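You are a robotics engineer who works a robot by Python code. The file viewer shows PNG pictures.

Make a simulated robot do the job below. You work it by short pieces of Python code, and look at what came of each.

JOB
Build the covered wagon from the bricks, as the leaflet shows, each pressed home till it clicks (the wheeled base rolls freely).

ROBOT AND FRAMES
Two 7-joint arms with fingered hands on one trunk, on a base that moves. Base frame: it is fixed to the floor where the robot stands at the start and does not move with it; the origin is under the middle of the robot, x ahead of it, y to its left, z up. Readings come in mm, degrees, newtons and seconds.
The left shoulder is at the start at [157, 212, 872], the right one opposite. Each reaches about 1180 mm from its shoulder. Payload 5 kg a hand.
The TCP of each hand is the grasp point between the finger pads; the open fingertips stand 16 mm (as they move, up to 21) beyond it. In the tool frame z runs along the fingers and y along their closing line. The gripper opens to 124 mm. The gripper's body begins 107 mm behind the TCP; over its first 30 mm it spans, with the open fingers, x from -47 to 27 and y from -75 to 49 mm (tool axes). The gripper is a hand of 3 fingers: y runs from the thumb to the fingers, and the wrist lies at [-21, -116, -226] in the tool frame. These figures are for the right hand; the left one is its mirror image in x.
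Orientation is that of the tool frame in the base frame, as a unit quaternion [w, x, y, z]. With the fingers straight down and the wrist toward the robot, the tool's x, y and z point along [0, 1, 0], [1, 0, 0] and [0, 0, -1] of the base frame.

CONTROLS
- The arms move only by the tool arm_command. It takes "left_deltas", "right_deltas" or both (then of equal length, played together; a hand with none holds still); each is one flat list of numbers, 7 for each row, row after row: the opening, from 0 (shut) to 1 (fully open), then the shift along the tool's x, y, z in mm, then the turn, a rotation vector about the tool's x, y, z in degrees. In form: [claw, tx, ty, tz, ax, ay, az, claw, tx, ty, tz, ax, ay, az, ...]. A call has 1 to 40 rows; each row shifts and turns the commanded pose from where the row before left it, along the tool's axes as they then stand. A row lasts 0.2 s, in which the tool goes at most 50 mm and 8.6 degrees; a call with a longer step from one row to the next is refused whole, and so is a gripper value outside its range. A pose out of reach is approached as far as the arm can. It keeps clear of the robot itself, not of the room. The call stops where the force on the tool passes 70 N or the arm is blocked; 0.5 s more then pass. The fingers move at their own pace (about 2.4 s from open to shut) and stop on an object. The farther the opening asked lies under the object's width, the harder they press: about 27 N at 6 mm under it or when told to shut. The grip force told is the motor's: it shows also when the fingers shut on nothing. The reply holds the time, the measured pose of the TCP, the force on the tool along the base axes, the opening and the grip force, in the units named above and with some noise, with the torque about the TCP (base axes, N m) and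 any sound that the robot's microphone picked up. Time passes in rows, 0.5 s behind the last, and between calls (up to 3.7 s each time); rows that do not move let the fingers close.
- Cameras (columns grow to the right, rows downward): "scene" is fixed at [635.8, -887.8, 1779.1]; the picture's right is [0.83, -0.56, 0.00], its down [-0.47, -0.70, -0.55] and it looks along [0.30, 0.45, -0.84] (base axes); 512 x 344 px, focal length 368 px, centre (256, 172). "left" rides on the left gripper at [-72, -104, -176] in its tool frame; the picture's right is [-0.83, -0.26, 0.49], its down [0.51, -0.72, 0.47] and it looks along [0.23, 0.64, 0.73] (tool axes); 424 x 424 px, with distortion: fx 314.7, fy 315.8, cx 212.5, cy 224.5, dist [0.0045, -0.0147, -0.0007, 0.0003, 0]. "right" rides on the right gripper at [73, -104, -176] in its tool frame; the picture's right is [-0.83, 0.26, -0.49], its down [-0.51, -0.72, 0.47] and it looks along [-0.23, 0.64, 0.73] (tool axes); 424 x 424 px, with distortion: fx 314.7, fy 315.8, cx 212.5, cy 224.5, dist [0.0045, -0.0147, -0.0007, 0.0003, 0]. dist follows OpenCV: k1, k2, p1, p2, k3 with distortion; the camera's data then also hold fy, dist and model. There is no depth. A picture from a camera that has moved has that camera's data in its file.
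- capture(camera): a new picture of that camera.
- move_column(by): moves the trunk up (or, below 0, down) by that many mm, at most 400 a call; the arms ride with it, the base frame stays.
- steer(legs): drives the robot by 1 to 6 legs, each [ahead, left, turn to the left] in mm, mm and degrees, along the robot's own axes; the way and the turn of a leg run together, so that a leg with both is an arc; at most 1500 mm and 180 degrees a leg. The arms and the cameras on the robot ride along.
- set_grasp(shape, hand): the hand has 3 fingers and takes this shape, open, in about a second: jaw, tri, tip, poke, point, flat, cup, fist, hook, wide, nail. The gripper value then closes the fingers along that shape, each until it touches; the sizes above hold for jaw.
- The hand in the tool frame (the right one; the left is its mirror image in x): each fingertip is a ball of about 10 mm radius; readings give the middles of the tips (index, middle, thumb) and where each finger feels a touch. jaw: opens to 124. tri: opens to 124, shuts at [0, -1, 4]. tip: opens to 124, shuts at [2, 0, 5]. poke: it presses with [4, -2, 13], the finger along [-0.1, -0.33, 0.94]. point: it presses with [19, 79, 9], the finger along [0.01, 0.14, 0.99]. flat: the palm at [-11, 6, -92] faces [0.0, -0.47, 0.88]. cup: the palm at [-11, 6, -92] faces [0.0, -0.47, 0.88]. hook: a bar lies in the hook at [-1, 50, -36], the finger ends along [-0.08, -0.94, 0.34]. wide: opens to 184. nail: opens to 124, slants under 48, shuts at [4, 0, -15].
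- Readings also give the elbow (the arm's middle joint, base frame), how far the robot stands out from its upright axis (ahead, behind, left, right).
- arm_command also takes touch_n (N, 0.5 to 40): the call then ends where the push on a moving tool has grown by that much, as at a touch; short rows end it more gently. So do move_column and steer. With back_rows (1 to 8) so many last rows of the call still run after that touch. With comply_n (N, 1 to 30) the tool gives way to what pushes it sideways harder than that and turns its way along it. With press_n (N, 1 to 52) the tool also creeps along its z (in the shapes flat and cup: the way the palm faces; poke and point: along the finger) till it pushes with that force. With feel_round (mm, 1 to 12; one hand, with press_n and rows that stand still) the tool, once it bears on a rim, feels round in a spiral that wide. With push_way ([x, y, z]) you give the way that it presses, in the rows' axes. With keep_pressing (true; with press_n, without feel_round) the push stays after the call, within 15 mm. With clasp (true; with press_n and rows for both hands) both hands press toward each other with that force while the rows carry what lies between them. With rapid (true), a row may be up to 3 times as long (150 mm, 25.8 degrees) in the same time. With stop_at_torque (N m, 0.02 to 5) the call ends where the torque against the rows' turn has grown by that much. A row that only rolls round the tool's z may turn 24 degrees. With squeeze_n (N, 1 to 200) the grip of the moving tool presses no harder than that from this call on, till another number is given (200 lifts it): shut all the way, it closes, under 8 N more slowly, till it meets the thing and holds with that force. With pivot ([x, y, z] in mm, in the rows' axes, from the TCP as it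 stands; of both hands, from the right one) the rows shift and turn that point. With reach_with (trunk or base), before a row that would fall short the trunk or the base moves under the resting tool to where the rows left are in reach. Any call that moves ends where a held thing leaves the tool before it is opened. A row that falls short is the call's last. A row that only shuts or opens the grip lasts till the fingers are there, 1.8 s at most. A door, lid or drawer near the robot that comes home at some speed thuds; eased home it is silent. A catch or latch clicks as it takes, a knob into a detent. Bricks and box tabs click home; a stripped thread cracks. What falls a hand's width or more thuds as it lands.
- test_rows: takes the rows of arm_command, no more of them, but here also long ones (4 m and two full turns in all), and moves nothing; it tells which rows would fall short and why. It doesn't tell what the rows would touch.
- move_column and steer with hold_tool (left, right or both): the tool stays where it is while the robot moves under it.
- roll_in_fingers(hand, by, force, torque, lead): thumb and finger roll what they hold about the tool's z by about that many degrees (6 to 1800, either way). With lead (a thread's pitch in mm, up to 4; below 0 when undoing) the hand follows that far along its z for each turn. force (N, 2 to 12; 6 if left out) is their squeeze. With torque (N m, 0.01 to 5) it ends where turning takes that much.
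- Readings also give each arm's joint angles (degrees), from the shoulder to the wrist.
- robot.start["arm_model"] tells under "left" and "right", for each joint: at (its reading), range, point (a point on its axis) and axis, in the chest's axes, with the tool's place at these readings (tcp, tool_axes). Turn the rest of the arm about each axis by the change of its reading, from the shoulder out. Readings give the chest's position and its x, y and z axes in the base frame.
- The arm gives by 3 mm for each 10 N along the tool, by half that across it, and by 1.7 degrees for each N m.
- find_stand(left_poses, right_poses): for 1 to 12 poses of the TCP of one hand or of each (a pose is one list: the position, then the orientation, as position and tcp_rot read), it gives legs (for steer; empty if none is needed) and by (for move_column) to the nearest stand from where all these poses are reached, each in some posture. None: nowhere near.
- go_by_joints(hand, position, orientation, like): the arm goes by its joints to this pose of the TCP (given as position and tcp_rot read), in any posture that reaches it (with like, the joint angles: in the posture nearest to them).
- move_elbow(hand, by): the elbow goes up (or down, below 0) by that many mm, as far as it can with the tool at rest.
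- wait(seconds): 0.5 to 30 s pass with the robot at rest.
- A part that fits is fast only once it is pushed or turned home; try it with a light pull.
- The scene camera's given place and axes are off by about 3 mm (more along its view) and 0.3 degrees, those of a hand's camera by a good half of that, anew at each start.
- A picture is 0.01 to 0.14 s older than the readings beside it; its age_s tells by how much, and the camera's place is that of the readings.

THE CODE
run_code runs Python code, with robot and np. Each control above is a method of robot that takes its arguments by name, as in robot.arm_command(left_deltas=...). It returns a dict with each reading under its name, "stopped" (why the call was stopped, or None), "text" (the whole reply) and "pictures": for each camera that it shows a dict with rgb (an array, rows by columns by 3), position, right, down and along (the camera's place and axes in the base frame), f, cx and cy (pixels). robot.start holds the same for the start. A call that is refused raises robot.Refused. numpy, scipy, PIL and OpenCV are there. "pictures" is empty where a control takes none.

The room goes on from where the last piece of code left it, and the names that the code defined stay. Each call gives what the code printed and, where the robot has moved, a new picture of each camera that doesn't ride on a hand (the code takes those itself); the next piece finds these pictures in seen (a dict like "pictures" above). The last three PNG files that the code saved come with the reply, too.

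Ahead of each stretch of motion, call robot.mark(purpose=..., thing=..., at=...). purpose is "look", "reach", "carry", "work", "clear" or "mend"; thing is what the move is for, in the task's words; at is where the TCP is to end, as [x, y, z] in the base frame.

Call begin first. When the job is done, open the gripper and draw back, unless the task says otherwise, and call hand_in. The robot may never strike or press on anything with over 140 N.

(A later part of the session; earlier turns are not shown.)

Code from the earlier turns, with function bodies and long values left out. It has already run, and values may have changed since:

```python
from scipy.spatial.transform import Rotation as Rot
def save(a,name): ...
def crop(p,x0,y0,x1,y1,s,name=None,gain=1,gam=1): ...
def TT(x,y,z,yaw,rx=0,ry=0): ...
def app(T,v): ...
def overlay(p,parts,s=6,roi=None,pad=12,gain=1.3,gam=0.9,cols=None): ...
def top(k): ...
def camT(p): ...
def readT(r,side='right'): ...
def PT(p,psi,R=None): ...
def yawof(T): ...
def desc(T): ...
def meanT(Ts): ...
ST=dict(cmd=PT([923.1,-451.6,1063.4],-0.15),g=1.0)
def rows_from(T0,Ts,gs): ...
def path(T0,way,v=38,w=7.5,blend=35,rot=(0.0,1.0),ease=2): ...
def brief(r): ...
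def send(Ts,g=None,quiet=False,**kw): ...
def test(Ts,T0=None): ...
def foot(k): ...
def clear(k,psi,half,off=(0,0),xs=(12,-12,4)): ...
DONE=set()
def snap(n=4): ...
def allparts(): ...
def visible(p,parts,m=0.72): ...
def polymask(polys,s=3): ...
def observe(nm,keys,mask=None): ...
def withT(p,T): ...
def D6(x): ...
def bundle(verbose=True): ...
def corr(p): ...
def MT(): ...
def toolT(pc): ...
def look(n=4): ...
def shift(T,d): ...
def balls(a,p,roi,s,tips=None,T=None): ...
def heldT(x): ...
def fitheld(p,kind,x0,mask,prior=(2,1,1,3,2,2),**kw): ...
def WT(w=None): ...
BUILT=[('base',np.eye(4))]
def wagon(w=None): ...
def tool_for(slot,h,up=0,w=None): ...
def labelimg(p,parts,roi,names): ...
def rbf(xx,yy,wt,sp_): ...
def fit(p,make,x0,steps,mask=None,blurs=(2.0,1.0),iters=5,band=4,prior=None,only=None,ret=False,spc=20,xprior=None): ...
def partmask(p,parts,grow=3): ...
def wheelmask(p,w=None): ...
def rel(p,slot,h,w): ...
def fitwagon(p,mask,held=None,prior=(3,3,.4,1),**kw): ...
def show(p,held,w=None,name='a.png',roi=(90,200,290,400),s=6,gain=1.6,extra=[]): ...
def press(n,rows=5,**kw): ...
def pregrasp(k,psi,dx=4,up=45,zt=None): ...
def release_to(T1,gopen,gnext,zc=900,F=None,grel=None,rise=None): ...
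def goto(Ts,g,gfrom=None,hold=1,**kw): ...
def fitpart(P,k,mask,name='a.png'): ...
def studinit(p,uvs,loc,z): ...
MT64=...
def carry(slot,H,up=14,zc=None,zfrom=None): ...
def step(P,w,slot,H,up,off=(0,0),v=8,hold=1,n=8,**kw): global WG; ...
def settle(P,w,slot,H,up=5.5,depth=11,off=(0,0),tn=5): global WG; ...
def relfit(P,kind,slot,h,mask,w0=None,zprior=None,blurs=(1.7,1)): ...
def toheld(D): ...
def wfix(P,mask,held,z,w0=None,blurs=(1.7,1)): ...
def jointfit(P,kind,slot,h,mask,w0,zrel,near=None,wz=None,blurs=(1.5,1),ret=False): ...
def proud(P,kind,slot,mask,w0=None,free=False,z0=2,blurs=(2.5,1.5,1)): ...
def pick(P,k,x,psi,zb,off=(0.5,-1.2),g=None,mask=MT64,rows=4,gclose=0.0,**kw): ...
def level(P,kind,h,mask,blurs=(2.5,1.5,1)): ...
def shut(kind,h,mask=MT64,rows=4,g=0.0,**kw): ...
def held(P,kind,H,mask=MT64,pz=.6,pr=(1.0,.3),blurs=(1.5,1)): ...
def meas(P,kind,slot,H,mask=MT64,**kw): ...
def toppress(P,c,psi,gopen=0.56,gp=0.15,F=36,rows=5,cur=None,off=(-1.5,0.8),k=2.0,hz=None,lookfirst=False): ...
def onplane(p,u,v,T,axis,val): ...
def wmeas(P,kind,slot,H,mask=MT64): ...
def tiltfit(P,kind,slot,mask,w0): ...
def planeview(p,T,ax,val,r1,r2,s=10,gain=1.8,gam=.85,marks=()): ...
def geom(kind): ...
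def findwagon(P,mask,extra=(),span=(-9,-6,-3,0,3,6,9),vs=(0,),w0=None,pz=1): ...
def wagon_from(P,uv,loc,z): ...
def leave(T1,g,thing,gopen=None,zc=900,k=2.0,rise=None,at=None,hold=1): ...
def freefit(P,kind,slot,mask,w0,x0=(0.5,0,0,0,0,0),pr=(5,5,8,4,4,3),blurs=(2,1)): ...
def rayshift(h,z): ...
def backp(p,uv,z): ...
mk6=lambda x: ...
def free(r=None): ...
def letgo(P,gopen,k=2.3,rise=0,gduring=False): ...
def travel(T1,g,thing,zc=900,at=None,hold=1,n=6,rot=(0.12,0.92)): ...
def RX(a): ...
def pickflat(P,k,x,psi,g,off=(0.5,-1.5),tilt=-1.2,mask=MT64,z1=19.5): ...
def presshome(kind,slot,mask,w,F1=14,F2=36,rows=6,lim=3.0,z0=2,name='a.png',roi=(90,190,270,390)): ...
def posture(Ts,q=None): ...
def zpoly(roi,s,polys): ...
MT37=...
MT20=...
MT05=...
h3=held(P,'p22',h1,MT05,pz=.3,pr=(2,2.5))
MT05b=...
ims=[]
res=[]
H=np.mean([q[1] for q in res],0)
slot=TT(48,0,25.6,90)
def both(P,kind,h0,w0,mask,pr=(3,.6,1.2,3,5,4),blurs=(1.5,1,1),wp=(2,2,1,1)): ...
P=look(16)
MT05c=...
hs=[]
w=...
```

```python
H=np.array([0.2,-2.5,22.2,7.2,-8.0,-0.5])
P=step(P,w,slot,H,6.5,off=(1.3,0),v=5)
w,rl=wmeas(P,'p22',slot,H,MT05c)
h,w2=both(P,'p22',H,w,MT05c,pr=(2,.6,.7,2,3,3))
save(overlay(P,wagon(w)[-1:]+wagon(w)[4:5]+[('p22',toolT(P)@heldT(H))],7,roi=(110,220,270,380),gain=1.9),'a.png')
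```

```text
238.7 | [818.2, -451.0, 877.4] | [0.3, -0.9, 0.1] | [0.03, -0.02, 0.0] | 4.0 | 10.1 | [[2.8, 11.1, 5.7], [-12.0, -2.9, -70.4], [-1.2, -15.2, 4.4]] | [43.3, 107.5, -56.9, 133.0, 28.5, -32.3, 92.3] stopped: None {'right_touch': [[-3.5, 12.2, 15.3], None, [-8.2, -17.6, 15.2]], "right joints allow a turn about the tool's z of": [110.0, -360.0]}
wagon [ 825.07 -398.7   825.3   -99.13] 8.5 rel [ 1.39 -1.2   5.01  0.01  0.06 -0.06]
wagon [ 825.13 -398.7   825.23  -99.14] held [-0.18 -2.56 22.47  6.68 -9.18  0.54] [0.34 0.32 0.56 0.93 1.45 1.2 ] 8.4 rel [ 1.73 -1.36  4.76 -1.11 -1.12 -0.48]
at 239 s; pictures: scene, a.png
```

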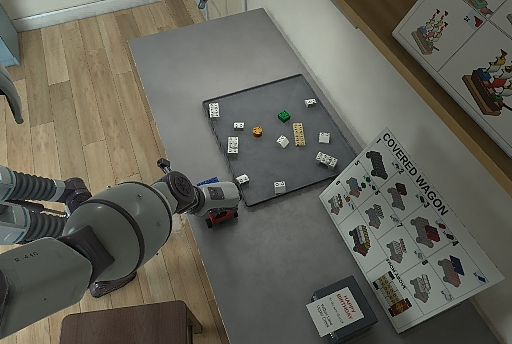

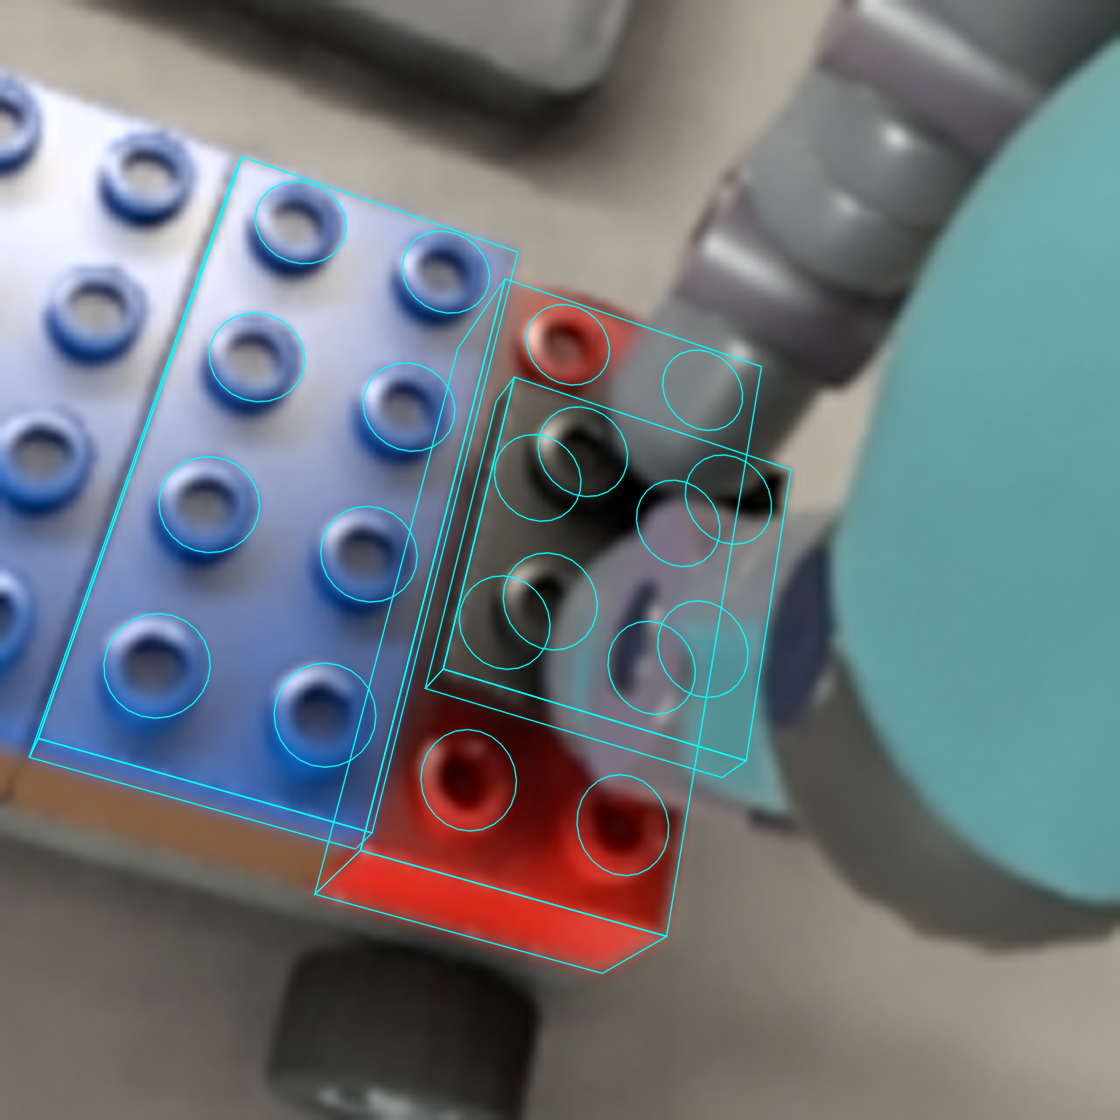

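```python
H=np.array([0.05,-2.5,22.3,7.0,-8.5,-0.2])
P=settle(P,w,slot,H,up=5.3,depth=8,off=(0.1,0),tn=4)
w,rl=wmeas(P,'p22',slot,H,MT05c)
h,w2=both(P,'p22',H,w,MT05c,pr=(2,.6,.7,2,3,3))
x=proud(P,'p22',slot,MT05c,w,free=False,z0=2)
print(ST['r'].get('right_touch'))
save(overlay(P,[('p22',WT(x[:4])@TT(0,0,x[4],0)@slot)],7,roi=(110,220,270,380),gain=1.9),'a.png')
```

```text
[820.3, -450.2, 874.4] [-1.1, 0.3, 0.0] [0.02, 0.01, -0.02] None stopped in row 5 (right hand): the force on the tool changed by as much as was asked; the commanded pose now lies on the row's line, as far along as the tool got
wagon [ 824.8  -397.88  826.72  -99.32] 8.5 rel [ 0.64  0.69  1.42 -0.19  0.02 -0.09]
wagon [ 824.85 -397.88  826.62  -99.31] held [ 0.34 -2.69 21.75  7.09 -7.72  1.13] [0.25 0.36 0.53 0.78 1.39 1.18] 8.5 rel [ 0.41  0.48  2.1  -1.51  0.8   0.08]
wagon [ 824.71 -397.91  826.97  -99.28] part up [3.78] [0.27] 8.5
[[-3.9, 12.7, 16.0], None, [-5.9, -17.9, 14.6]]
at 240 s; pictures: scene, a.png
```

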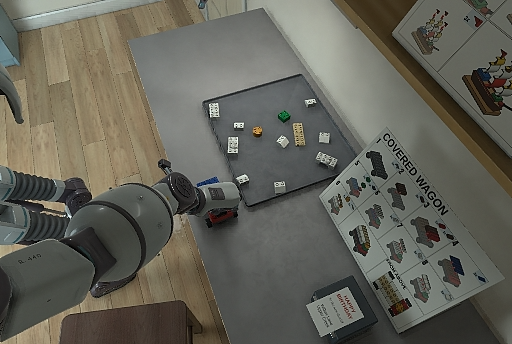

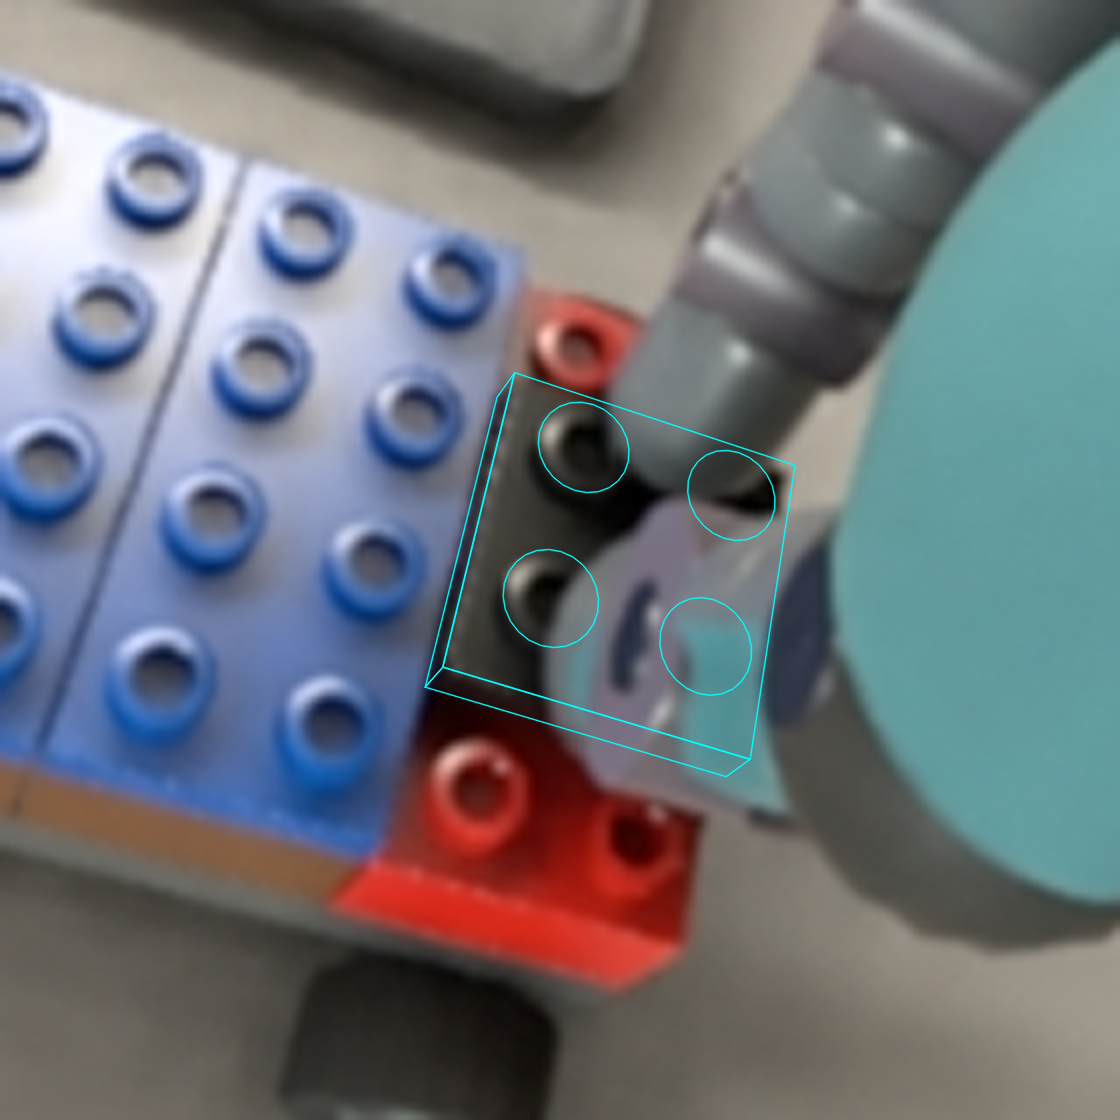

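```python
def vway(P): return [float(v) for v in toolT(P)[:3,:3].T@np.array([0,0,-1.])]
def wfit6(P,mask,w0,excl=None):
    mk=mask&wheelmask(P,w0)
    if excl: mk=mk&partmask(P,excl)
    x,inf=fit(P,mk6,list(w0)+[0,0],[.25,.25,.25,.3,.4,.4],mask=mk,blurs=(2,1),iters=6,prior=[9,9,3,3,3,3]); print('wagon6',x.round(2),inf['rms']); return x
r=press(14,4,push_way=vway(P)); P=look(8)
x6=wfit6(P,MT05c,w,[('p22',WT(w)@TT(0,0,2,0)@slot)])
x=proud(P,'p22',slot,MT05c,w,free=False,z0=2)
save(overlay(P,[('p22',WT(x[:4])@TT(0,0,x[4],0)@slot)],7,roi=(110,220,270,380),gain=1.9),'a.png')
```

```text
241.3 | [819.8, -448.9, 872.6] | [-0.4, 0.6, 13.8] | [0.06, 0.08, -0.01] | 4.0 | 10.3 | [[2.8, 11.1, 5.7], [-12.0, -2.9, -70.4], [0.4, -14.4, 3.9]] | [43.5, 106.5, -57.5, 132.4, 27.3, -32.0, 92.9] stopped: None {'left_mean force': [-0.04, 0.08, 0.02], 'right_mean force': [-0.11, 0.16, 9.69], 'right_touch': [[-2.6, 12.9, 14.9], None, [-5.1, -18.2, 15.7]], "right joints allow a turn about the tool's z of": [110.0, -360.0]}
wagon6 [ 826.04 -398.36  826.6   -99.45    0.47   -0.48] 8.1
wagon [ 825.88 -398.08  826.38  -99.37] part up [3.25] [0.32] 8.1
at 241 s; pictures: scene, a.png
```

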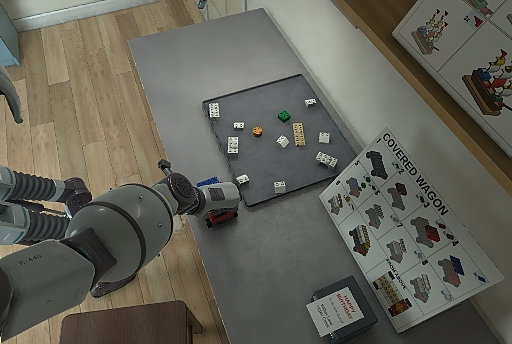

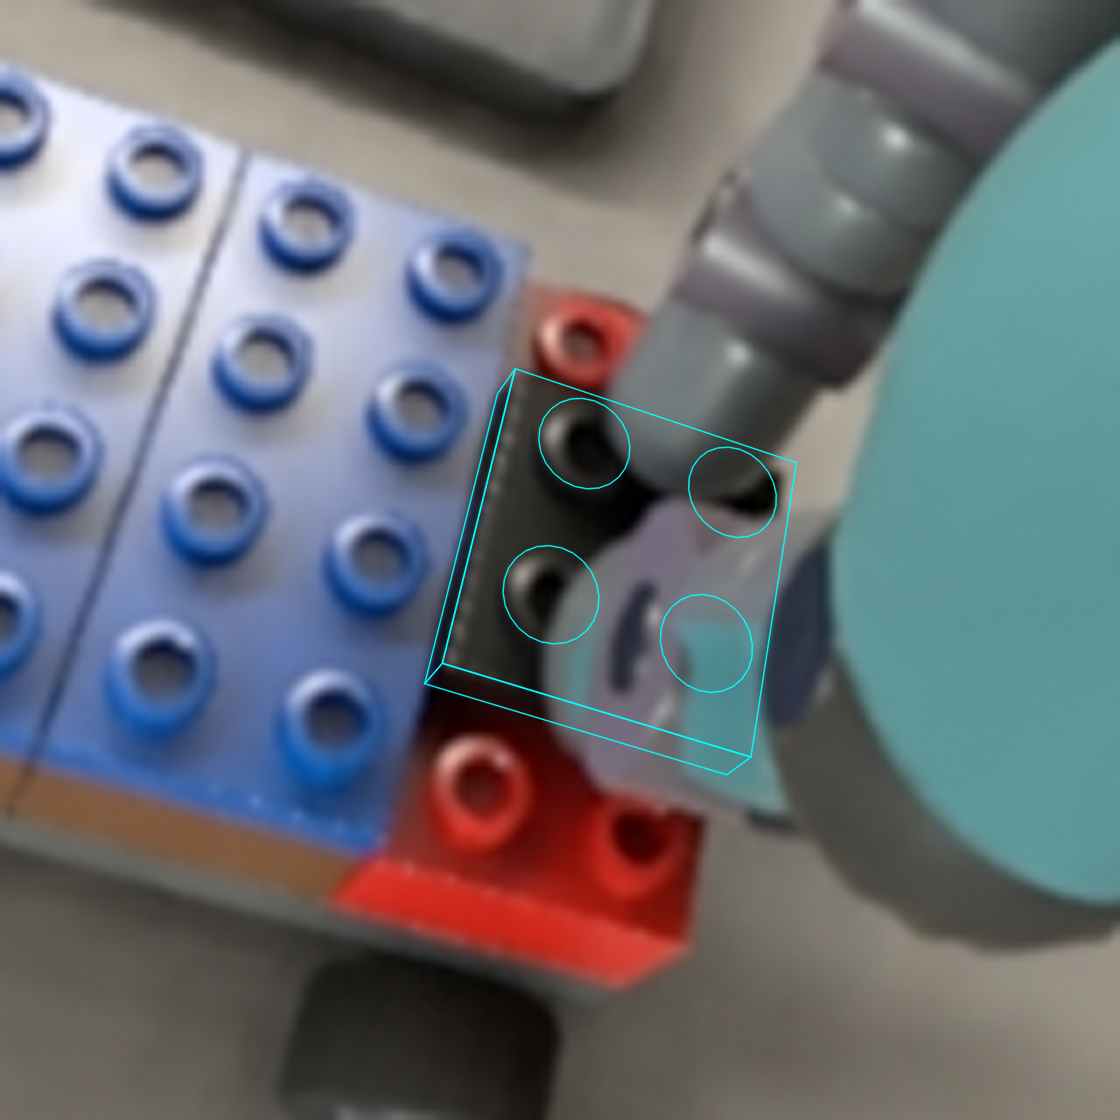

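```python
r=press(28,5,push_way=vway(P)); P=look(8)
x6=wfit6(P,MT05c,w,[('p22',WT(w)@TT(0,0,1,0)@slot)])
x=proud(P,'p22',slot,MT05c,w,free=False,z0=.5)
save(overlay(P,[('p22',WT(x[:4])@TT(0,0,x[4],0)@slot)],7,roi=(110,220,270,380),gain=1.9),'a.png')
```

```text
242.5 | [821.5, -447.9, 871.8] | [-0.3, -0.1, 26.9] | [0.24, 0.23, 0.05] | 4.2 | 9.9 | [[2.8, 11.1, 5.7], [-12.0, -2.9, -70.4], [0.2, -16.3, 3.4]] | [43.4, 106.2, -57.6, 132.1, 27.3, -31.7, 92.8] stopped: None {'left_mean force': [-0.11, 0.4, 0.19], 'right_mean force': [-1.32, 0.1, 22.34], 'right_touch': [[-1.7, 13.0, 14.7], None, [-1.1, -18.8, 14.9]], "right joints allow a turn about the tool's z of": [110.0, -360.0], 'heard': 'click'}
wagon6 [ 826.26 -395.51  830.56  -99.36    0.61    2.79] 10.8
wagon [ 825.58 -396.96  831.46 -100.18] part up [-3.33] [0.46] 11.1
at 243 s; pictures: scene, a.png
```

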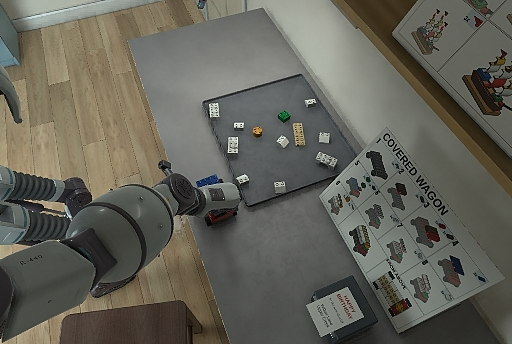

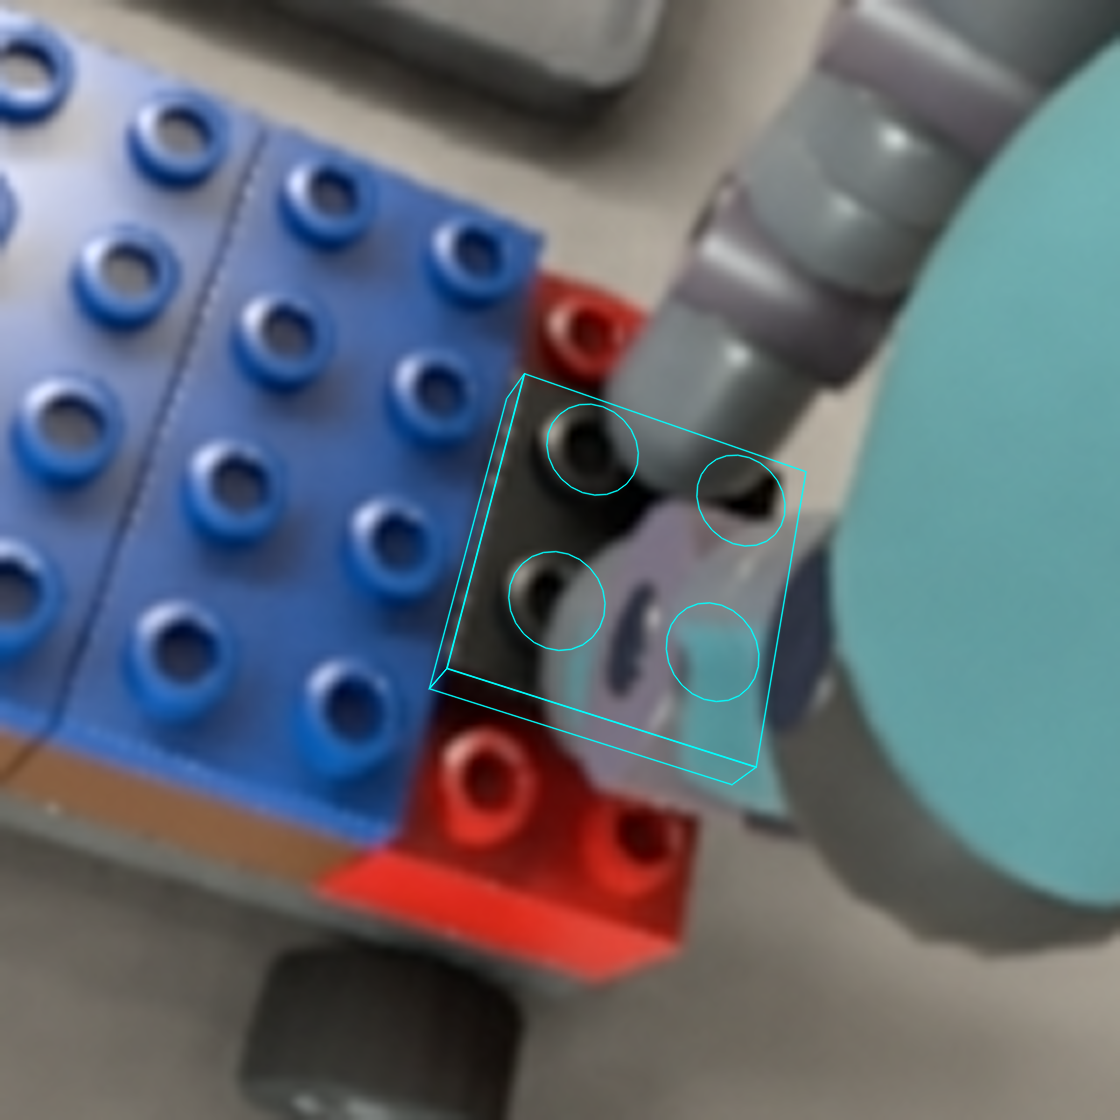

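```python
BUILT.append(('p22',slot)); DONE.add('black')
x6b,inf=fit(P,mk6,[826,-395,831,-99.3,0,6],[.25,.25,.25,.3,.4,.4],mask=MT05c&wheelmask(P,[826,-395,830,-99.3]),blurs=(2.5,1.5,1),iters=8,prior=[9,9,5,3,3,6]); print(x6b.round(2),inf['rms'])
Wt=TT(*x6b[:4])@TT(0,0,0,0,x6b[4],x6b[5]); print('front axle',app(Wt,np.array([48.5,0,-10.])).round(1),'rear',app(Wt,np.array([-48.5,0,-10.])).round(1), 'held',toheld(np.linalg.inv(toolT(P))@Wt@slot).round(2))
save(overlay(P,mk6(x6b)[4:],5,roi=(30,170,270,400),gain=1.6),'a.png')
```

```text
[ 826.5  -393.54  831.34  -99.51    0.24    6.11] 8.8
front axle [ 818.8 -440.1  816.2] rear [ 834.7 -344.9  826.6] held [ 1.48 -3.57 20.2   6.77 -2.62 -0.59]
at 243 s; pictures: a.png
```

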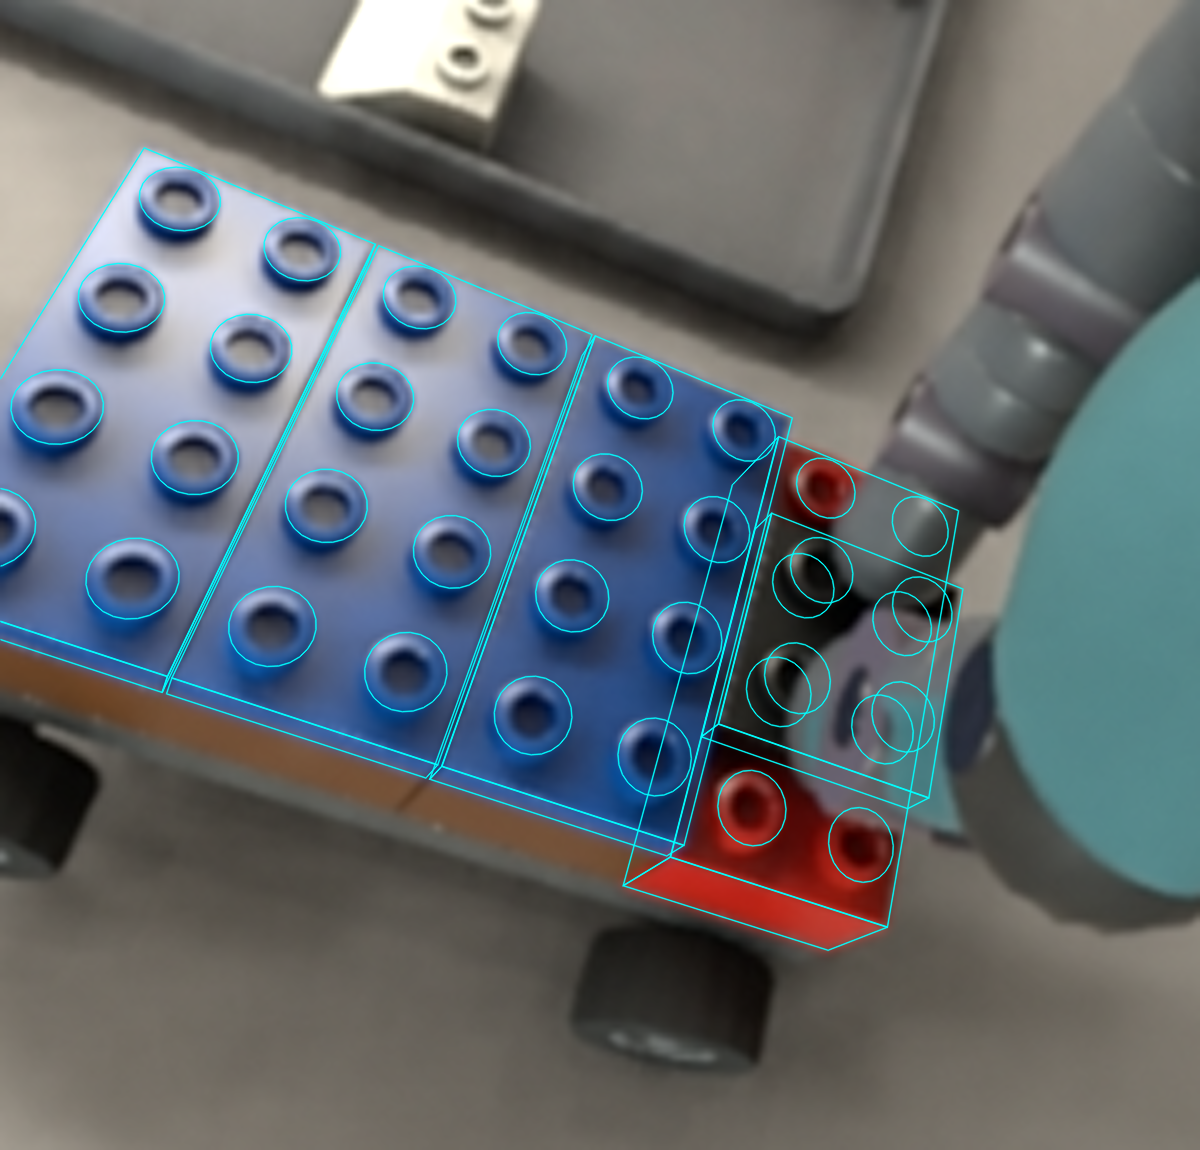

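```python
def about(T,p,axis,deg):
    A=np.eye(4); A[:3,:3]=Rot.from_rotvec(np.array(axis)*np.radians(deg)).as_matrix(); A[:3,3]=p-A[:3,:3]@p; return A@T
robot.mark(purpose="clear",thing=ST['thing'],at=[820,-448,885])
cur=meanT([toolT(P),P['read']]); pv=app(Wt,np.array([48,0,32.])); vd=Wt[:3,1]; d=26.9/2.3
ST['cmd']=shift(cur,[0,0,-d])
Ts=[shift(about(cur,pv,vd,-a),[0,0,-d*f]) for a,f in [(1,.75),(2.5,.55),(4,.4),(5.5,.25),(6.3,.12),(6.3,0)]]
r=send(Ts); P=look(8)
x6=wfit6(P,MT05c,[826,-398,826,-99.4])
assert abs(x6[5])<2 and r['stopped'] is None
cur=ST['cmd']; T2=cur@TT(0,-1.8,0,0)
r=send([T2,T2,shift(T2,[0,0,2]),shift(T2,[0,0,6]),shift(T2,[0,0,11])],g=[0.1,0.1,0.1,0.12,0.2]); print(free())
P=look(8); x6=wfit6(P,MT05c,x6[:4])
save(crop(P,30,170,300,410,4,gain=1.7),'a.png')
```

```text
243.9 | [822.5, -448.1, 871.1] | [-0.8, 0.6, 0.4] | [0.04, 0.05, -0.04] | 4.1 | 9.6 | [[2.8, 11.1, 5.7], [-12.0, -2.9, -70.4], [0.2, -16.3, 3.4]] | [42.8, 104.6, -55.1, 134.5, 26.9, -41.0, 90.2] stopped: None {'right_touch': [[-3.2, 11.8, 15.3], None, [-5.8, -18.3, 15.1]], "right joints allow a turn about the tool's z of": [110.0, -360.0]}
wagon6 [ 825.05 -397.73  827.55  -99.25    0.37   -0.63] 8.5
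245.7 | [819.5, -447.4, 881.3] | [0.4, 0.5, 0.1] | [0.0, 0.01, 0.04] | 23.8 | 0.0 | [[2.0, 21.6, 5.7], [-13.3, -3.8, -55.7], [0.8, -23.6, 3.1]] | [43.1, 105.7, -54.6, 135.4, 27.7, -41.3, 90.0] stopped: None {"right joints allow a turn about the tool's z of": [110.0, -360.0]}
True
wagon6 [ 826.56 -397.35  826.57  -99.22    0.58   -0.62] 8.2
at 246 s; pictures: scene, a.png
```

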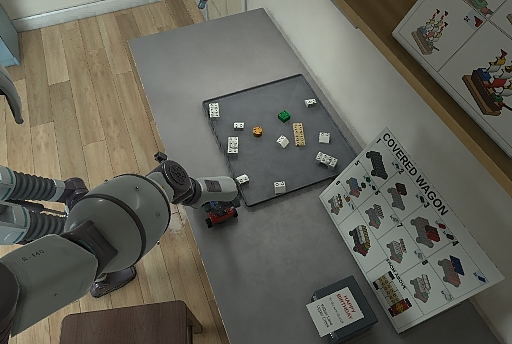

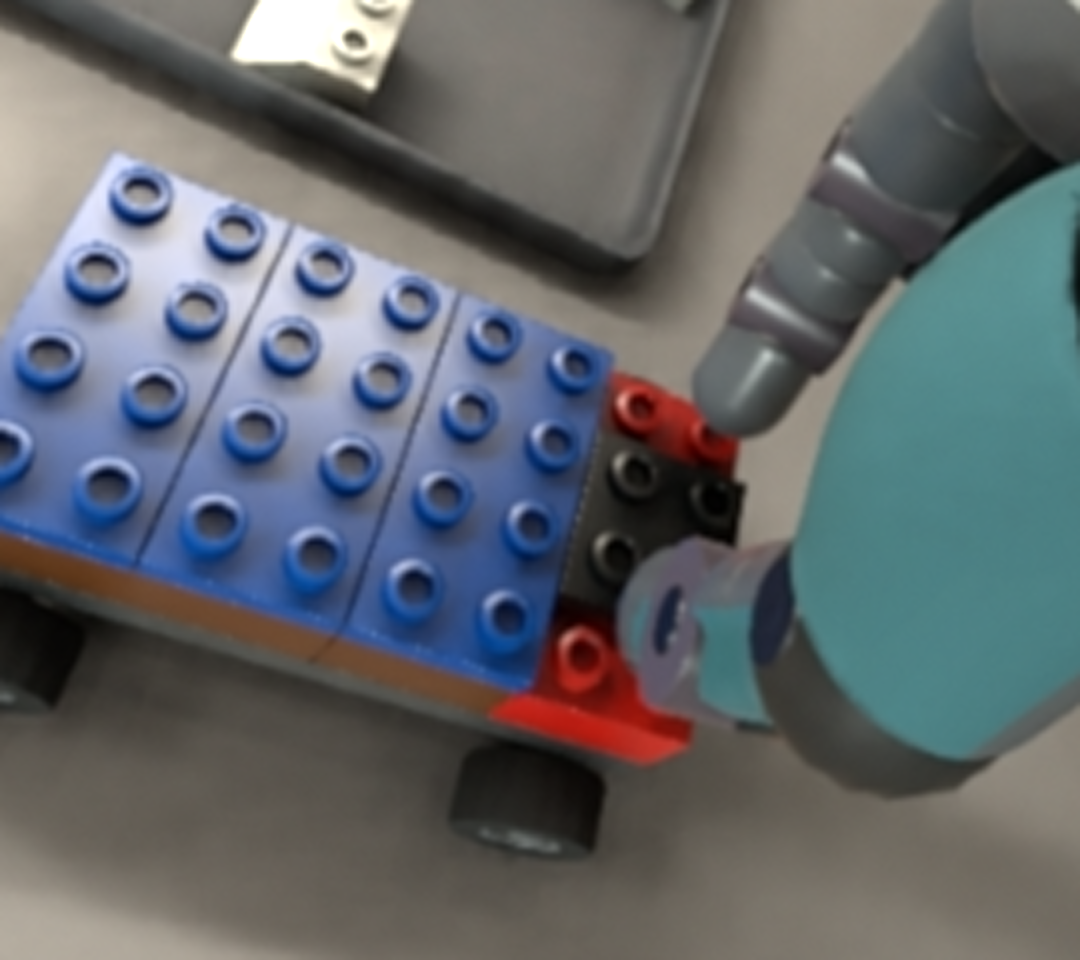

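```python
WG=np.array([826.3,-397.5,826.0,-99.25])
print(clear('green',6,22,xs=(0,0,0)))
P=travel(pregrasp('green',6,-2.5,up=40),0.33,'green 2x2 brick',zc=910)
x=fitpart(P,'green',MT37)
```

```text
[('i', np.float64(39.0), 'tan'), ('m', np.float64(39.0), 'tan'), ('t', np.float64(44.1), 'tan')]
None None None [-0.1, 0.8, -0.2] [70.9, 42.6, -46.3, 90.8, 41.6, -67.2, 29.3] aim [1200.1 -234.8  863.4    6.     0.     0. ] is [1200.9 -237.3  859.8    6.     0.2   -0.2]
green [1199.9 -232.3    6.5] -> [1200.81 -231.98    5.4 ] [0.05 0.05 0.22] 4.1
at 249 s; pictures: scene, a.png
```

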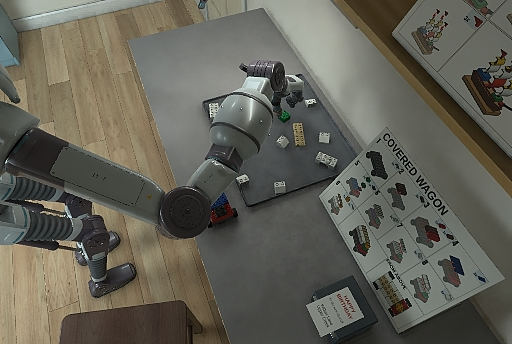

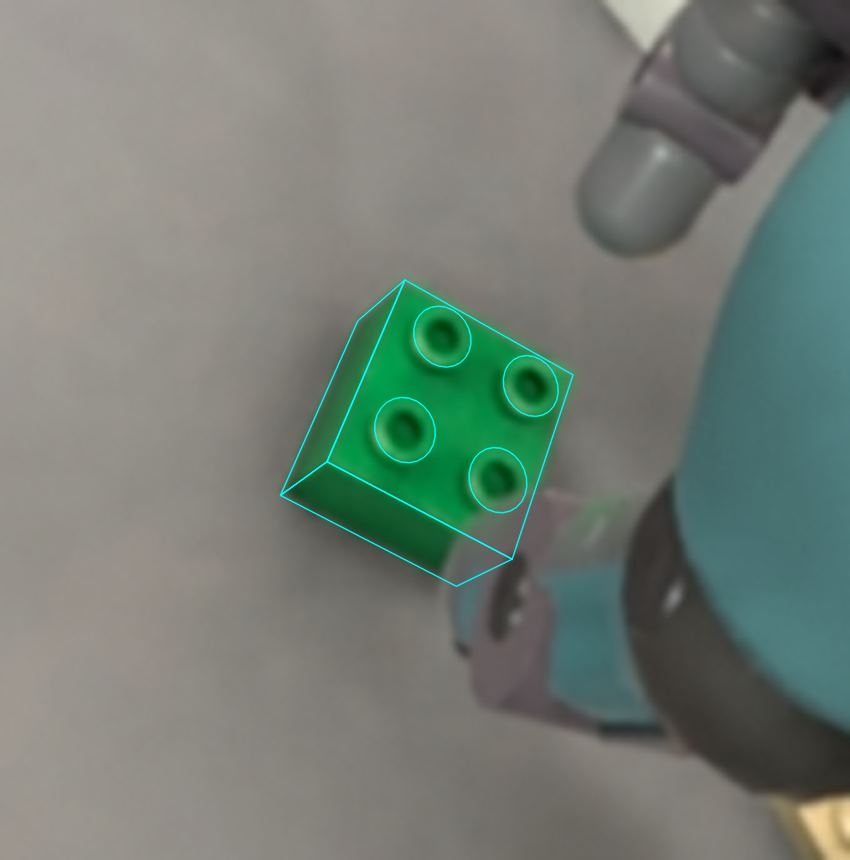

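```python
Pg,hg=pick(P,'green',x,float(x[2]),18.3,off=(-1.3,-1.5),g=0.31,mask=MT37)
assert abs(hg[0]+1.3)<2.5 and abs(hg[1]+1.5)<3.5
r=send([ST['cmd']]*4,g=0.0,squeeze_n=200); P=look(8)
save(crop(P,120,200,300,400,6,gain=1.8),'a.png')
h1=level(P,'b22',hg,MT20)
```

```text
down [0.7, -0.5, 0.6] [[0.7, 28.8, 5.0], [-13.3, -3.8, -55.7], [-0.4, -30.0, 3.2]]
on tray: by height [-1.93 -1.69 19.27  0.05 -0.14  0.12] 4.1 by scale [-2.5  -0.79 20.9   0.07 -0.14  0.12] 4.0
251.9 | [1202.3, -230.7, 822.7] | [0.2, 0.4, 0.1] | [0.01, -0.02, 0.01] | 24.7 | 27.4 | [[2.1, 21.8, 4.7], [-12.6, -3.2, -67.8], [-0.6, -24.9, 3.1]] | [68.7, 41.2, -46.7, 89.0, 39.2, -64.2, 30.2] stopped: None {'left_mean force': [0.1, -0.1, 0.0], 'right_mean force': [0.28, -0.07, 0.12], 'right_touch': [[1.8, 13.9, 5.7], None, [0.2, -16.7, 3.1]], "right joints allow a turn about the tool's z of": [90.0, -150.0]}
on tray: by height [-2.52 -0.61 19.29  2.6  -0.12  0.14] 2.8 by scale [-3.43  0.91 22.1   2.49 -0.12  0.14] 2.7
at 252 s; pictures: scene, a.png
```

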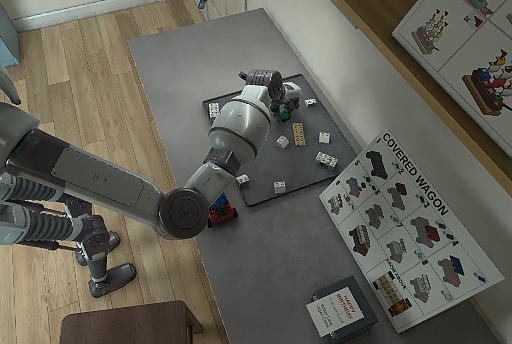

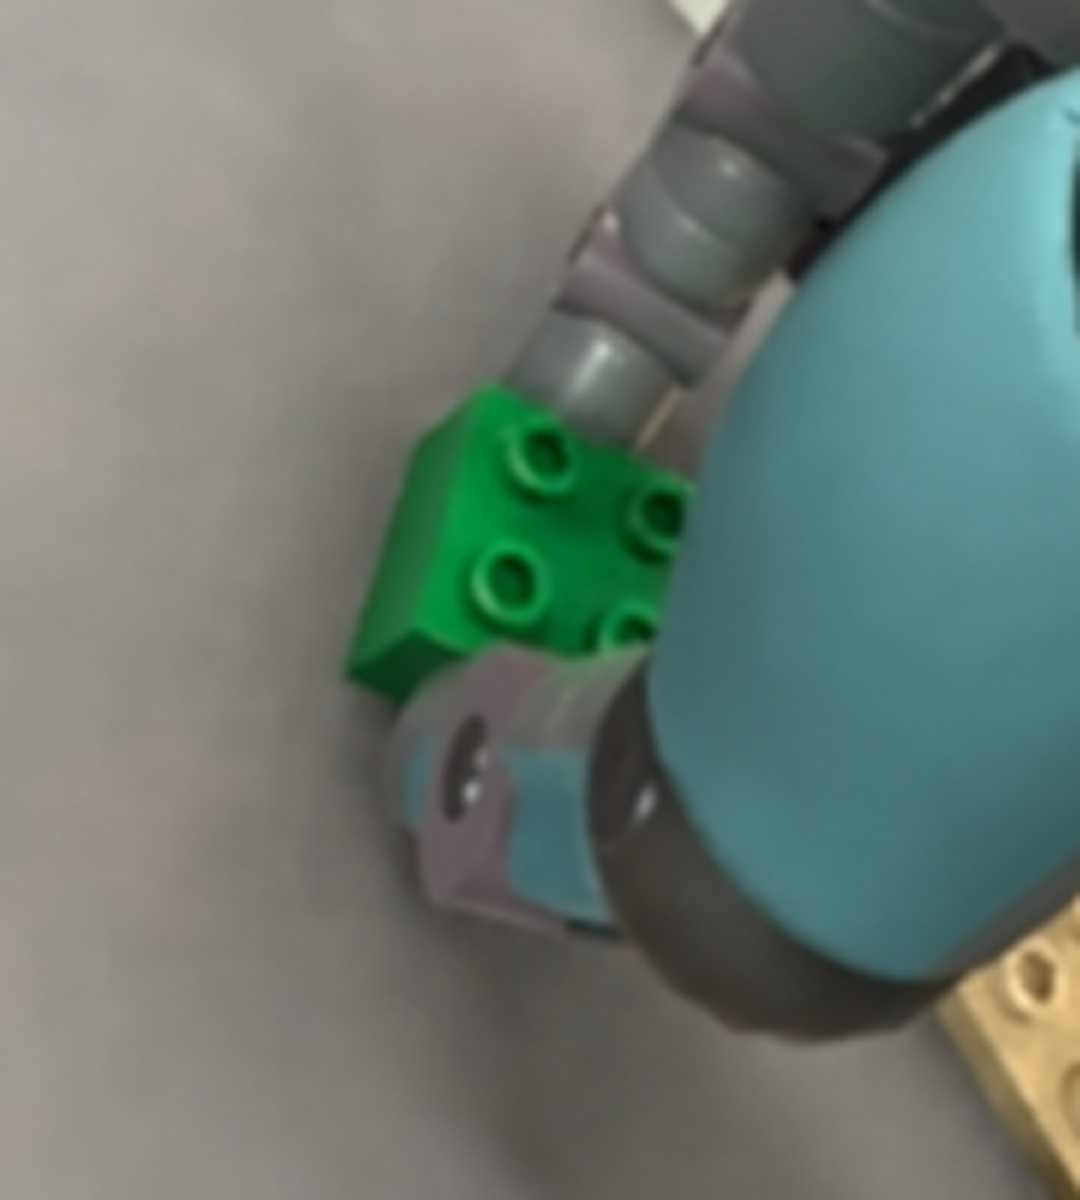

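```python
MT32=MT64&zpoly((120,200),6,[[(500,375),(560,410),(640,460),(700,400),(760,280),(1080,0),(730,0),(560,220)],[(375,760),(405,690),(495,630),(570,645),(640,635),(680,470),(780,230),(1080,40),(1080,1070),(780,1060),(560,950),(415,915)]])
H=rayshift(np.array([-2.52,-0.61,19.29,2.6,0,0]),18.8)
slot=TT(48,0,32,90)
P=carry(slot,H,up=12)
assert ST['r']['stopped'] is None
h,w=both(P,'b22',H,WG,MT32,pr=(2,1,.3,2,2,2),blurs=(2.5,1.5,1),wp=(4,4,1,2))
save(overlay(P,wagon(w)[-2:]+[('b22',toolT(P)@heldT(h))],7,roi=(110,220,270,380),gain=1.7),'a.png')
```

```text
255.8 | [818.9, -442.6, 886.4] | [0.1, -0.2, -0.8] | [-0.01, 0.0, -0.05] | 24.6 | 27.1 | [[2.1, 21.8, 4.7], [-13.7, -3.7, -70.8], [1.2, -25.3, 3.2]] | [41.9, 106.2, -53.0, 136.0, 27.5, -40.7, 85.9] stopped: None {'right_touch': [[2.4, 14.0, 5.1], None, [1.1, -17.4, 2.9]], "right joints allow a turn about the tool's z of": [110.0, -330.0]}
aim [ 819.92 -442.78  888.8   -11.85    0.      0.  ] is [ 818.3  -443.15  887.37  -11.85   -0.04   -0.  ]
wagon [ 825.21 -397.7   826.52  -99.13] held [-1.46 -0.79 18.75 -0.72  0.91 -2.97] [0.29 0.31 0.27 0.57 1.04 1.12] 8.2 rel [-0.6  -0.47 10.1   3.04  0.82 -3.44]
at 256 s; pictures: scene, a.png
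```

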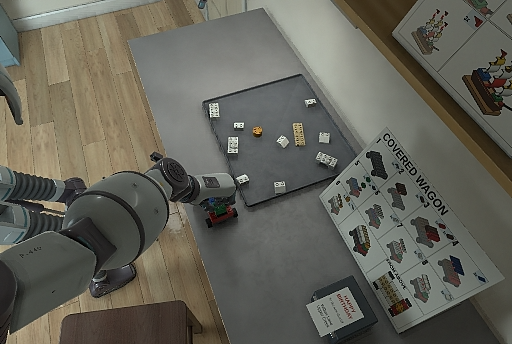

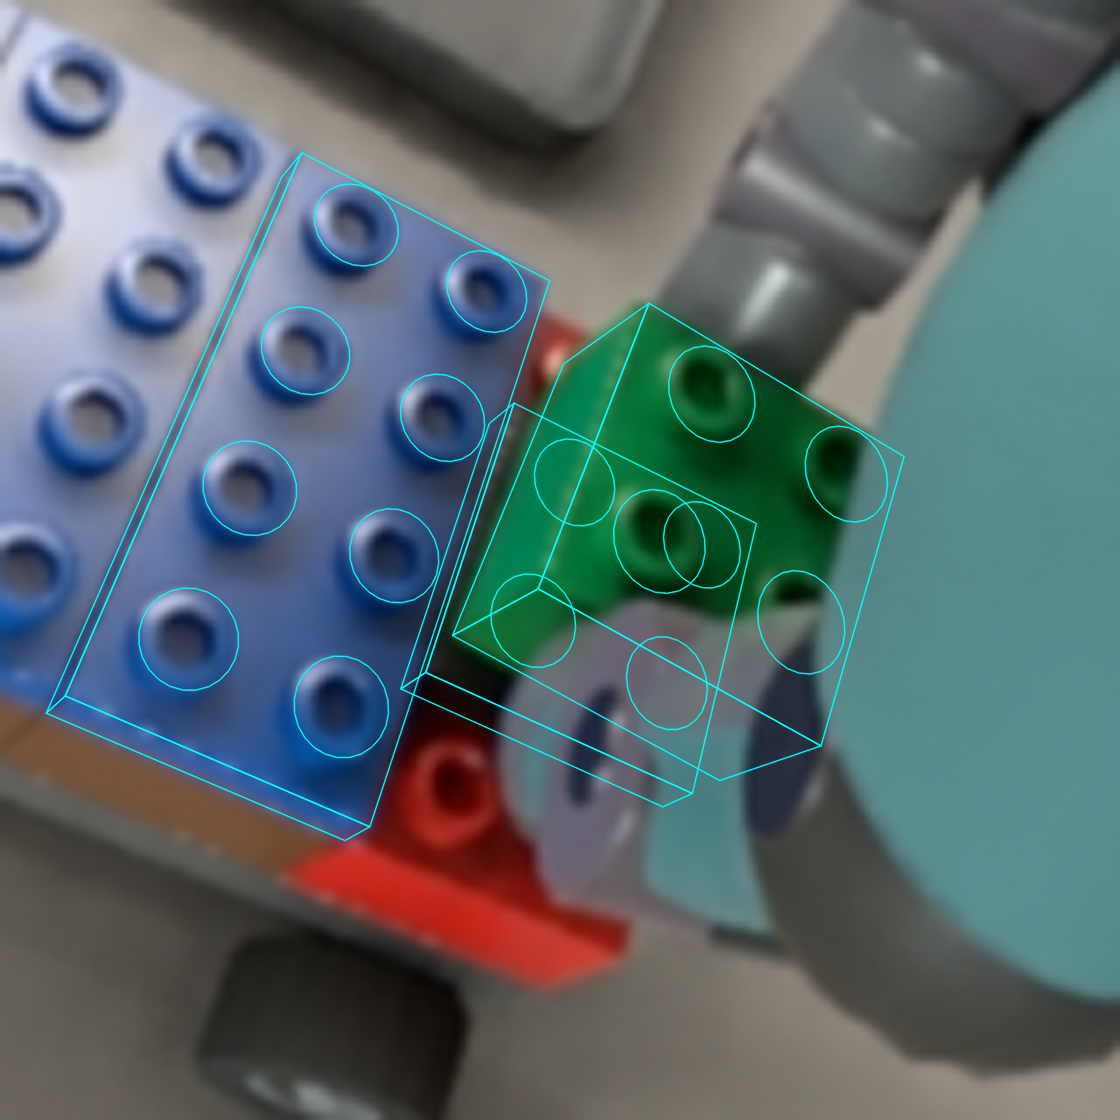

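```python
h,w=both(P,'b22',h,w,MT32,pr=(2,1,.3,3,3,3),blurs=(1.5,1,1))
H=h.copy()
P=step(P,w,slot,H,6.2,off=(0,0),v=5)
h,w=both(P,'b22',H,w,MT32,pr=(2,1,.2,2,2,2),blurs=(1.5,1,1))
print(ST['r']['right_touch'])
save(overlay(P,wagon(w)[-2:]+[('b22',toolT(P)@heldT(h))],7,roi=(110,220,270,380),gain=1.7),'a.png')
```

```text
wagon [ 825.21 -397.7   826.51  -99.15] held [-1.5  -1.07 18.73 -1.65 -1.18 -0.15] [0.13 0.2  0.27 0.41 0.47 0.59] 8.0 rel [-0.58 -0.72 10.13  0.15 -1.19 -4.35]
256.6 | [818.1, -442.1, 883.0] | [-0.3, 0.3, -0.7] | [-0.03, 0.0, 0.03] | 24.6 | 27.0 | [[2.1, 21.8, 4.7], [-13.7, -3.7, -70.8], [1.2, -25.3, 3.2]] | [41.0, 107.2, -53.2, 134.7, 28.0, -34.8, 82.7] stopped: None {'right_touch': [[1.8, 14.4, 5.1], None, [1.0, -17.3, 3.7]], "right joints allow a turn about the tool's z of": [110.0, -360.0]}
wagon [ 825.97 -397.14  826.67  -99.04] held [-1.34 -1.01 18.77 -1.13 -0.64 -0.01] [0.2  0.2  0.19 0.41 0.57 0.62] 8.1 rel [-1.5  -0.68  6.5  -0.31  0.57  0.49]
[[1.8, 14.4, 5.1], None, [1.0, -17.3, 3.7]]
at 257 s; pictures: scene, a.png
```

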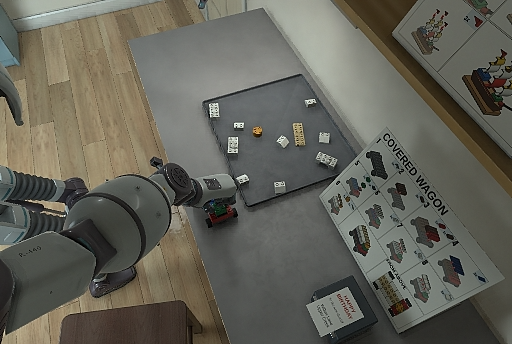

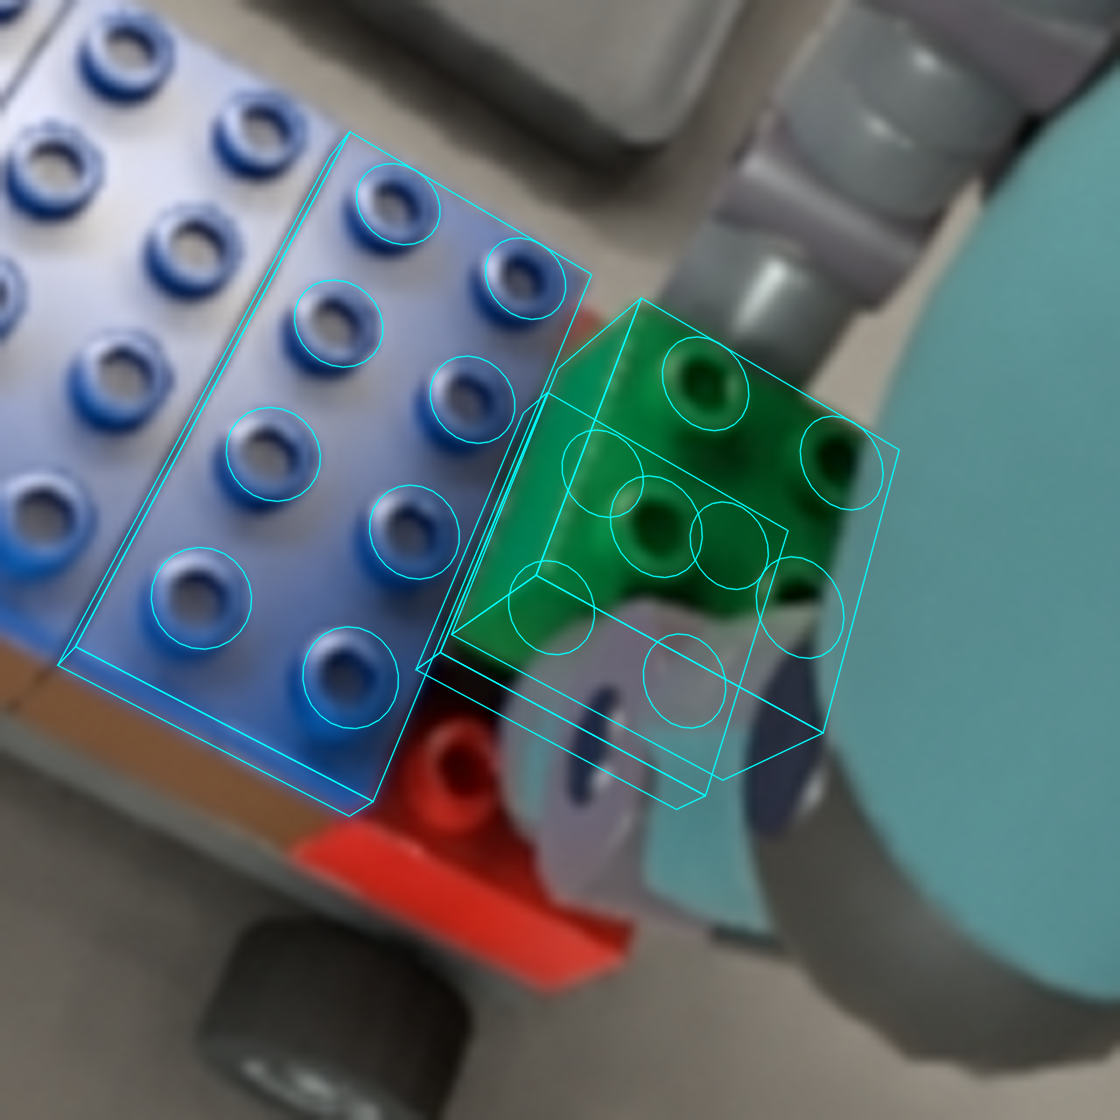

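```python
H=rayshift((H+h)/2,18.3); print(H)
P=settle(P,w,slot,H,up=5.5,depth=8,off=(0,0),tn=4)
w,rl=wmeas(P,'b22',slot,H,MT32)
x=proud(P,'b22',slot,MT32,w,free=False,z0=2)
if abs(rl[0])<1.0 and abs(rl[1])<1.0:
    r=press(14,4); P=look(8)
    x6=wfit6(P,MT32,w,[('b22',WT(w)@TT(0,0,2,0)@slot)])
    x=proud(P,'b22',slot,MT32,w,free=False,z0=2)
save(overlay(P,[('b22',WT(x[:4])@TT(0,0,x[4],0)@slot)],7,roi=(110,220,270,380),gain=1.7),'a.png')
```

```text
[-1.24381952 -1.28751297 18.3        -1.3929735  -0.91131971 -0.08337566]
[820.1, -444.1, 879.0] [0.0, 0.3, 0.2] [-0.01, -0.01, 0.0] None stopped in row 5 (right hand): the force on the tool changed by as much as was asked; the commanded pose now lies on the row's line, as far along as the tool got
wagon [ 826.22 -397.64  827.41  -98.48] 8.6 rel [-0.45 -0.1   2.97  0.28  0.13 -0.94]
wagon [ 826.22 -397.63  827.42  -98.47] part up [2.77] [0.18] 8.4
259.5 | [820.1, -443.0, 875.3] | [-0.2, -0.1, 10.4] | [0.04, 0.05, -0.05] | 25.0 | 27.1 | [[2.1, 21.8, 4.7], [-13.7, -3.7, -70.8], [1.2, -24.4, 3.2]] | [41.5, 106.1, -54.4, 134.4, 25.6, -35.7, 84.2] stopped: None {'left_mean force': [0.13, -0.04, 0.08], 'right_mean force': [-0.83, -0.08, 8.85], 'right_touch': [[2.0, 15.1, 5.1], None, [0.3, -17.1, 3.4]], "right joints allow a turn about the tool's z of": [110.0, -330.0]}
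wagon6 [ 825.58 -397.29  826.81  -98.56    0.3    -0.45] 8.3
wagon [ 825.64 -397.07  826.37  -98.4 ] part up [0.35] [0.2] 8.2
at 259 s; pictures: scene, a.png
```

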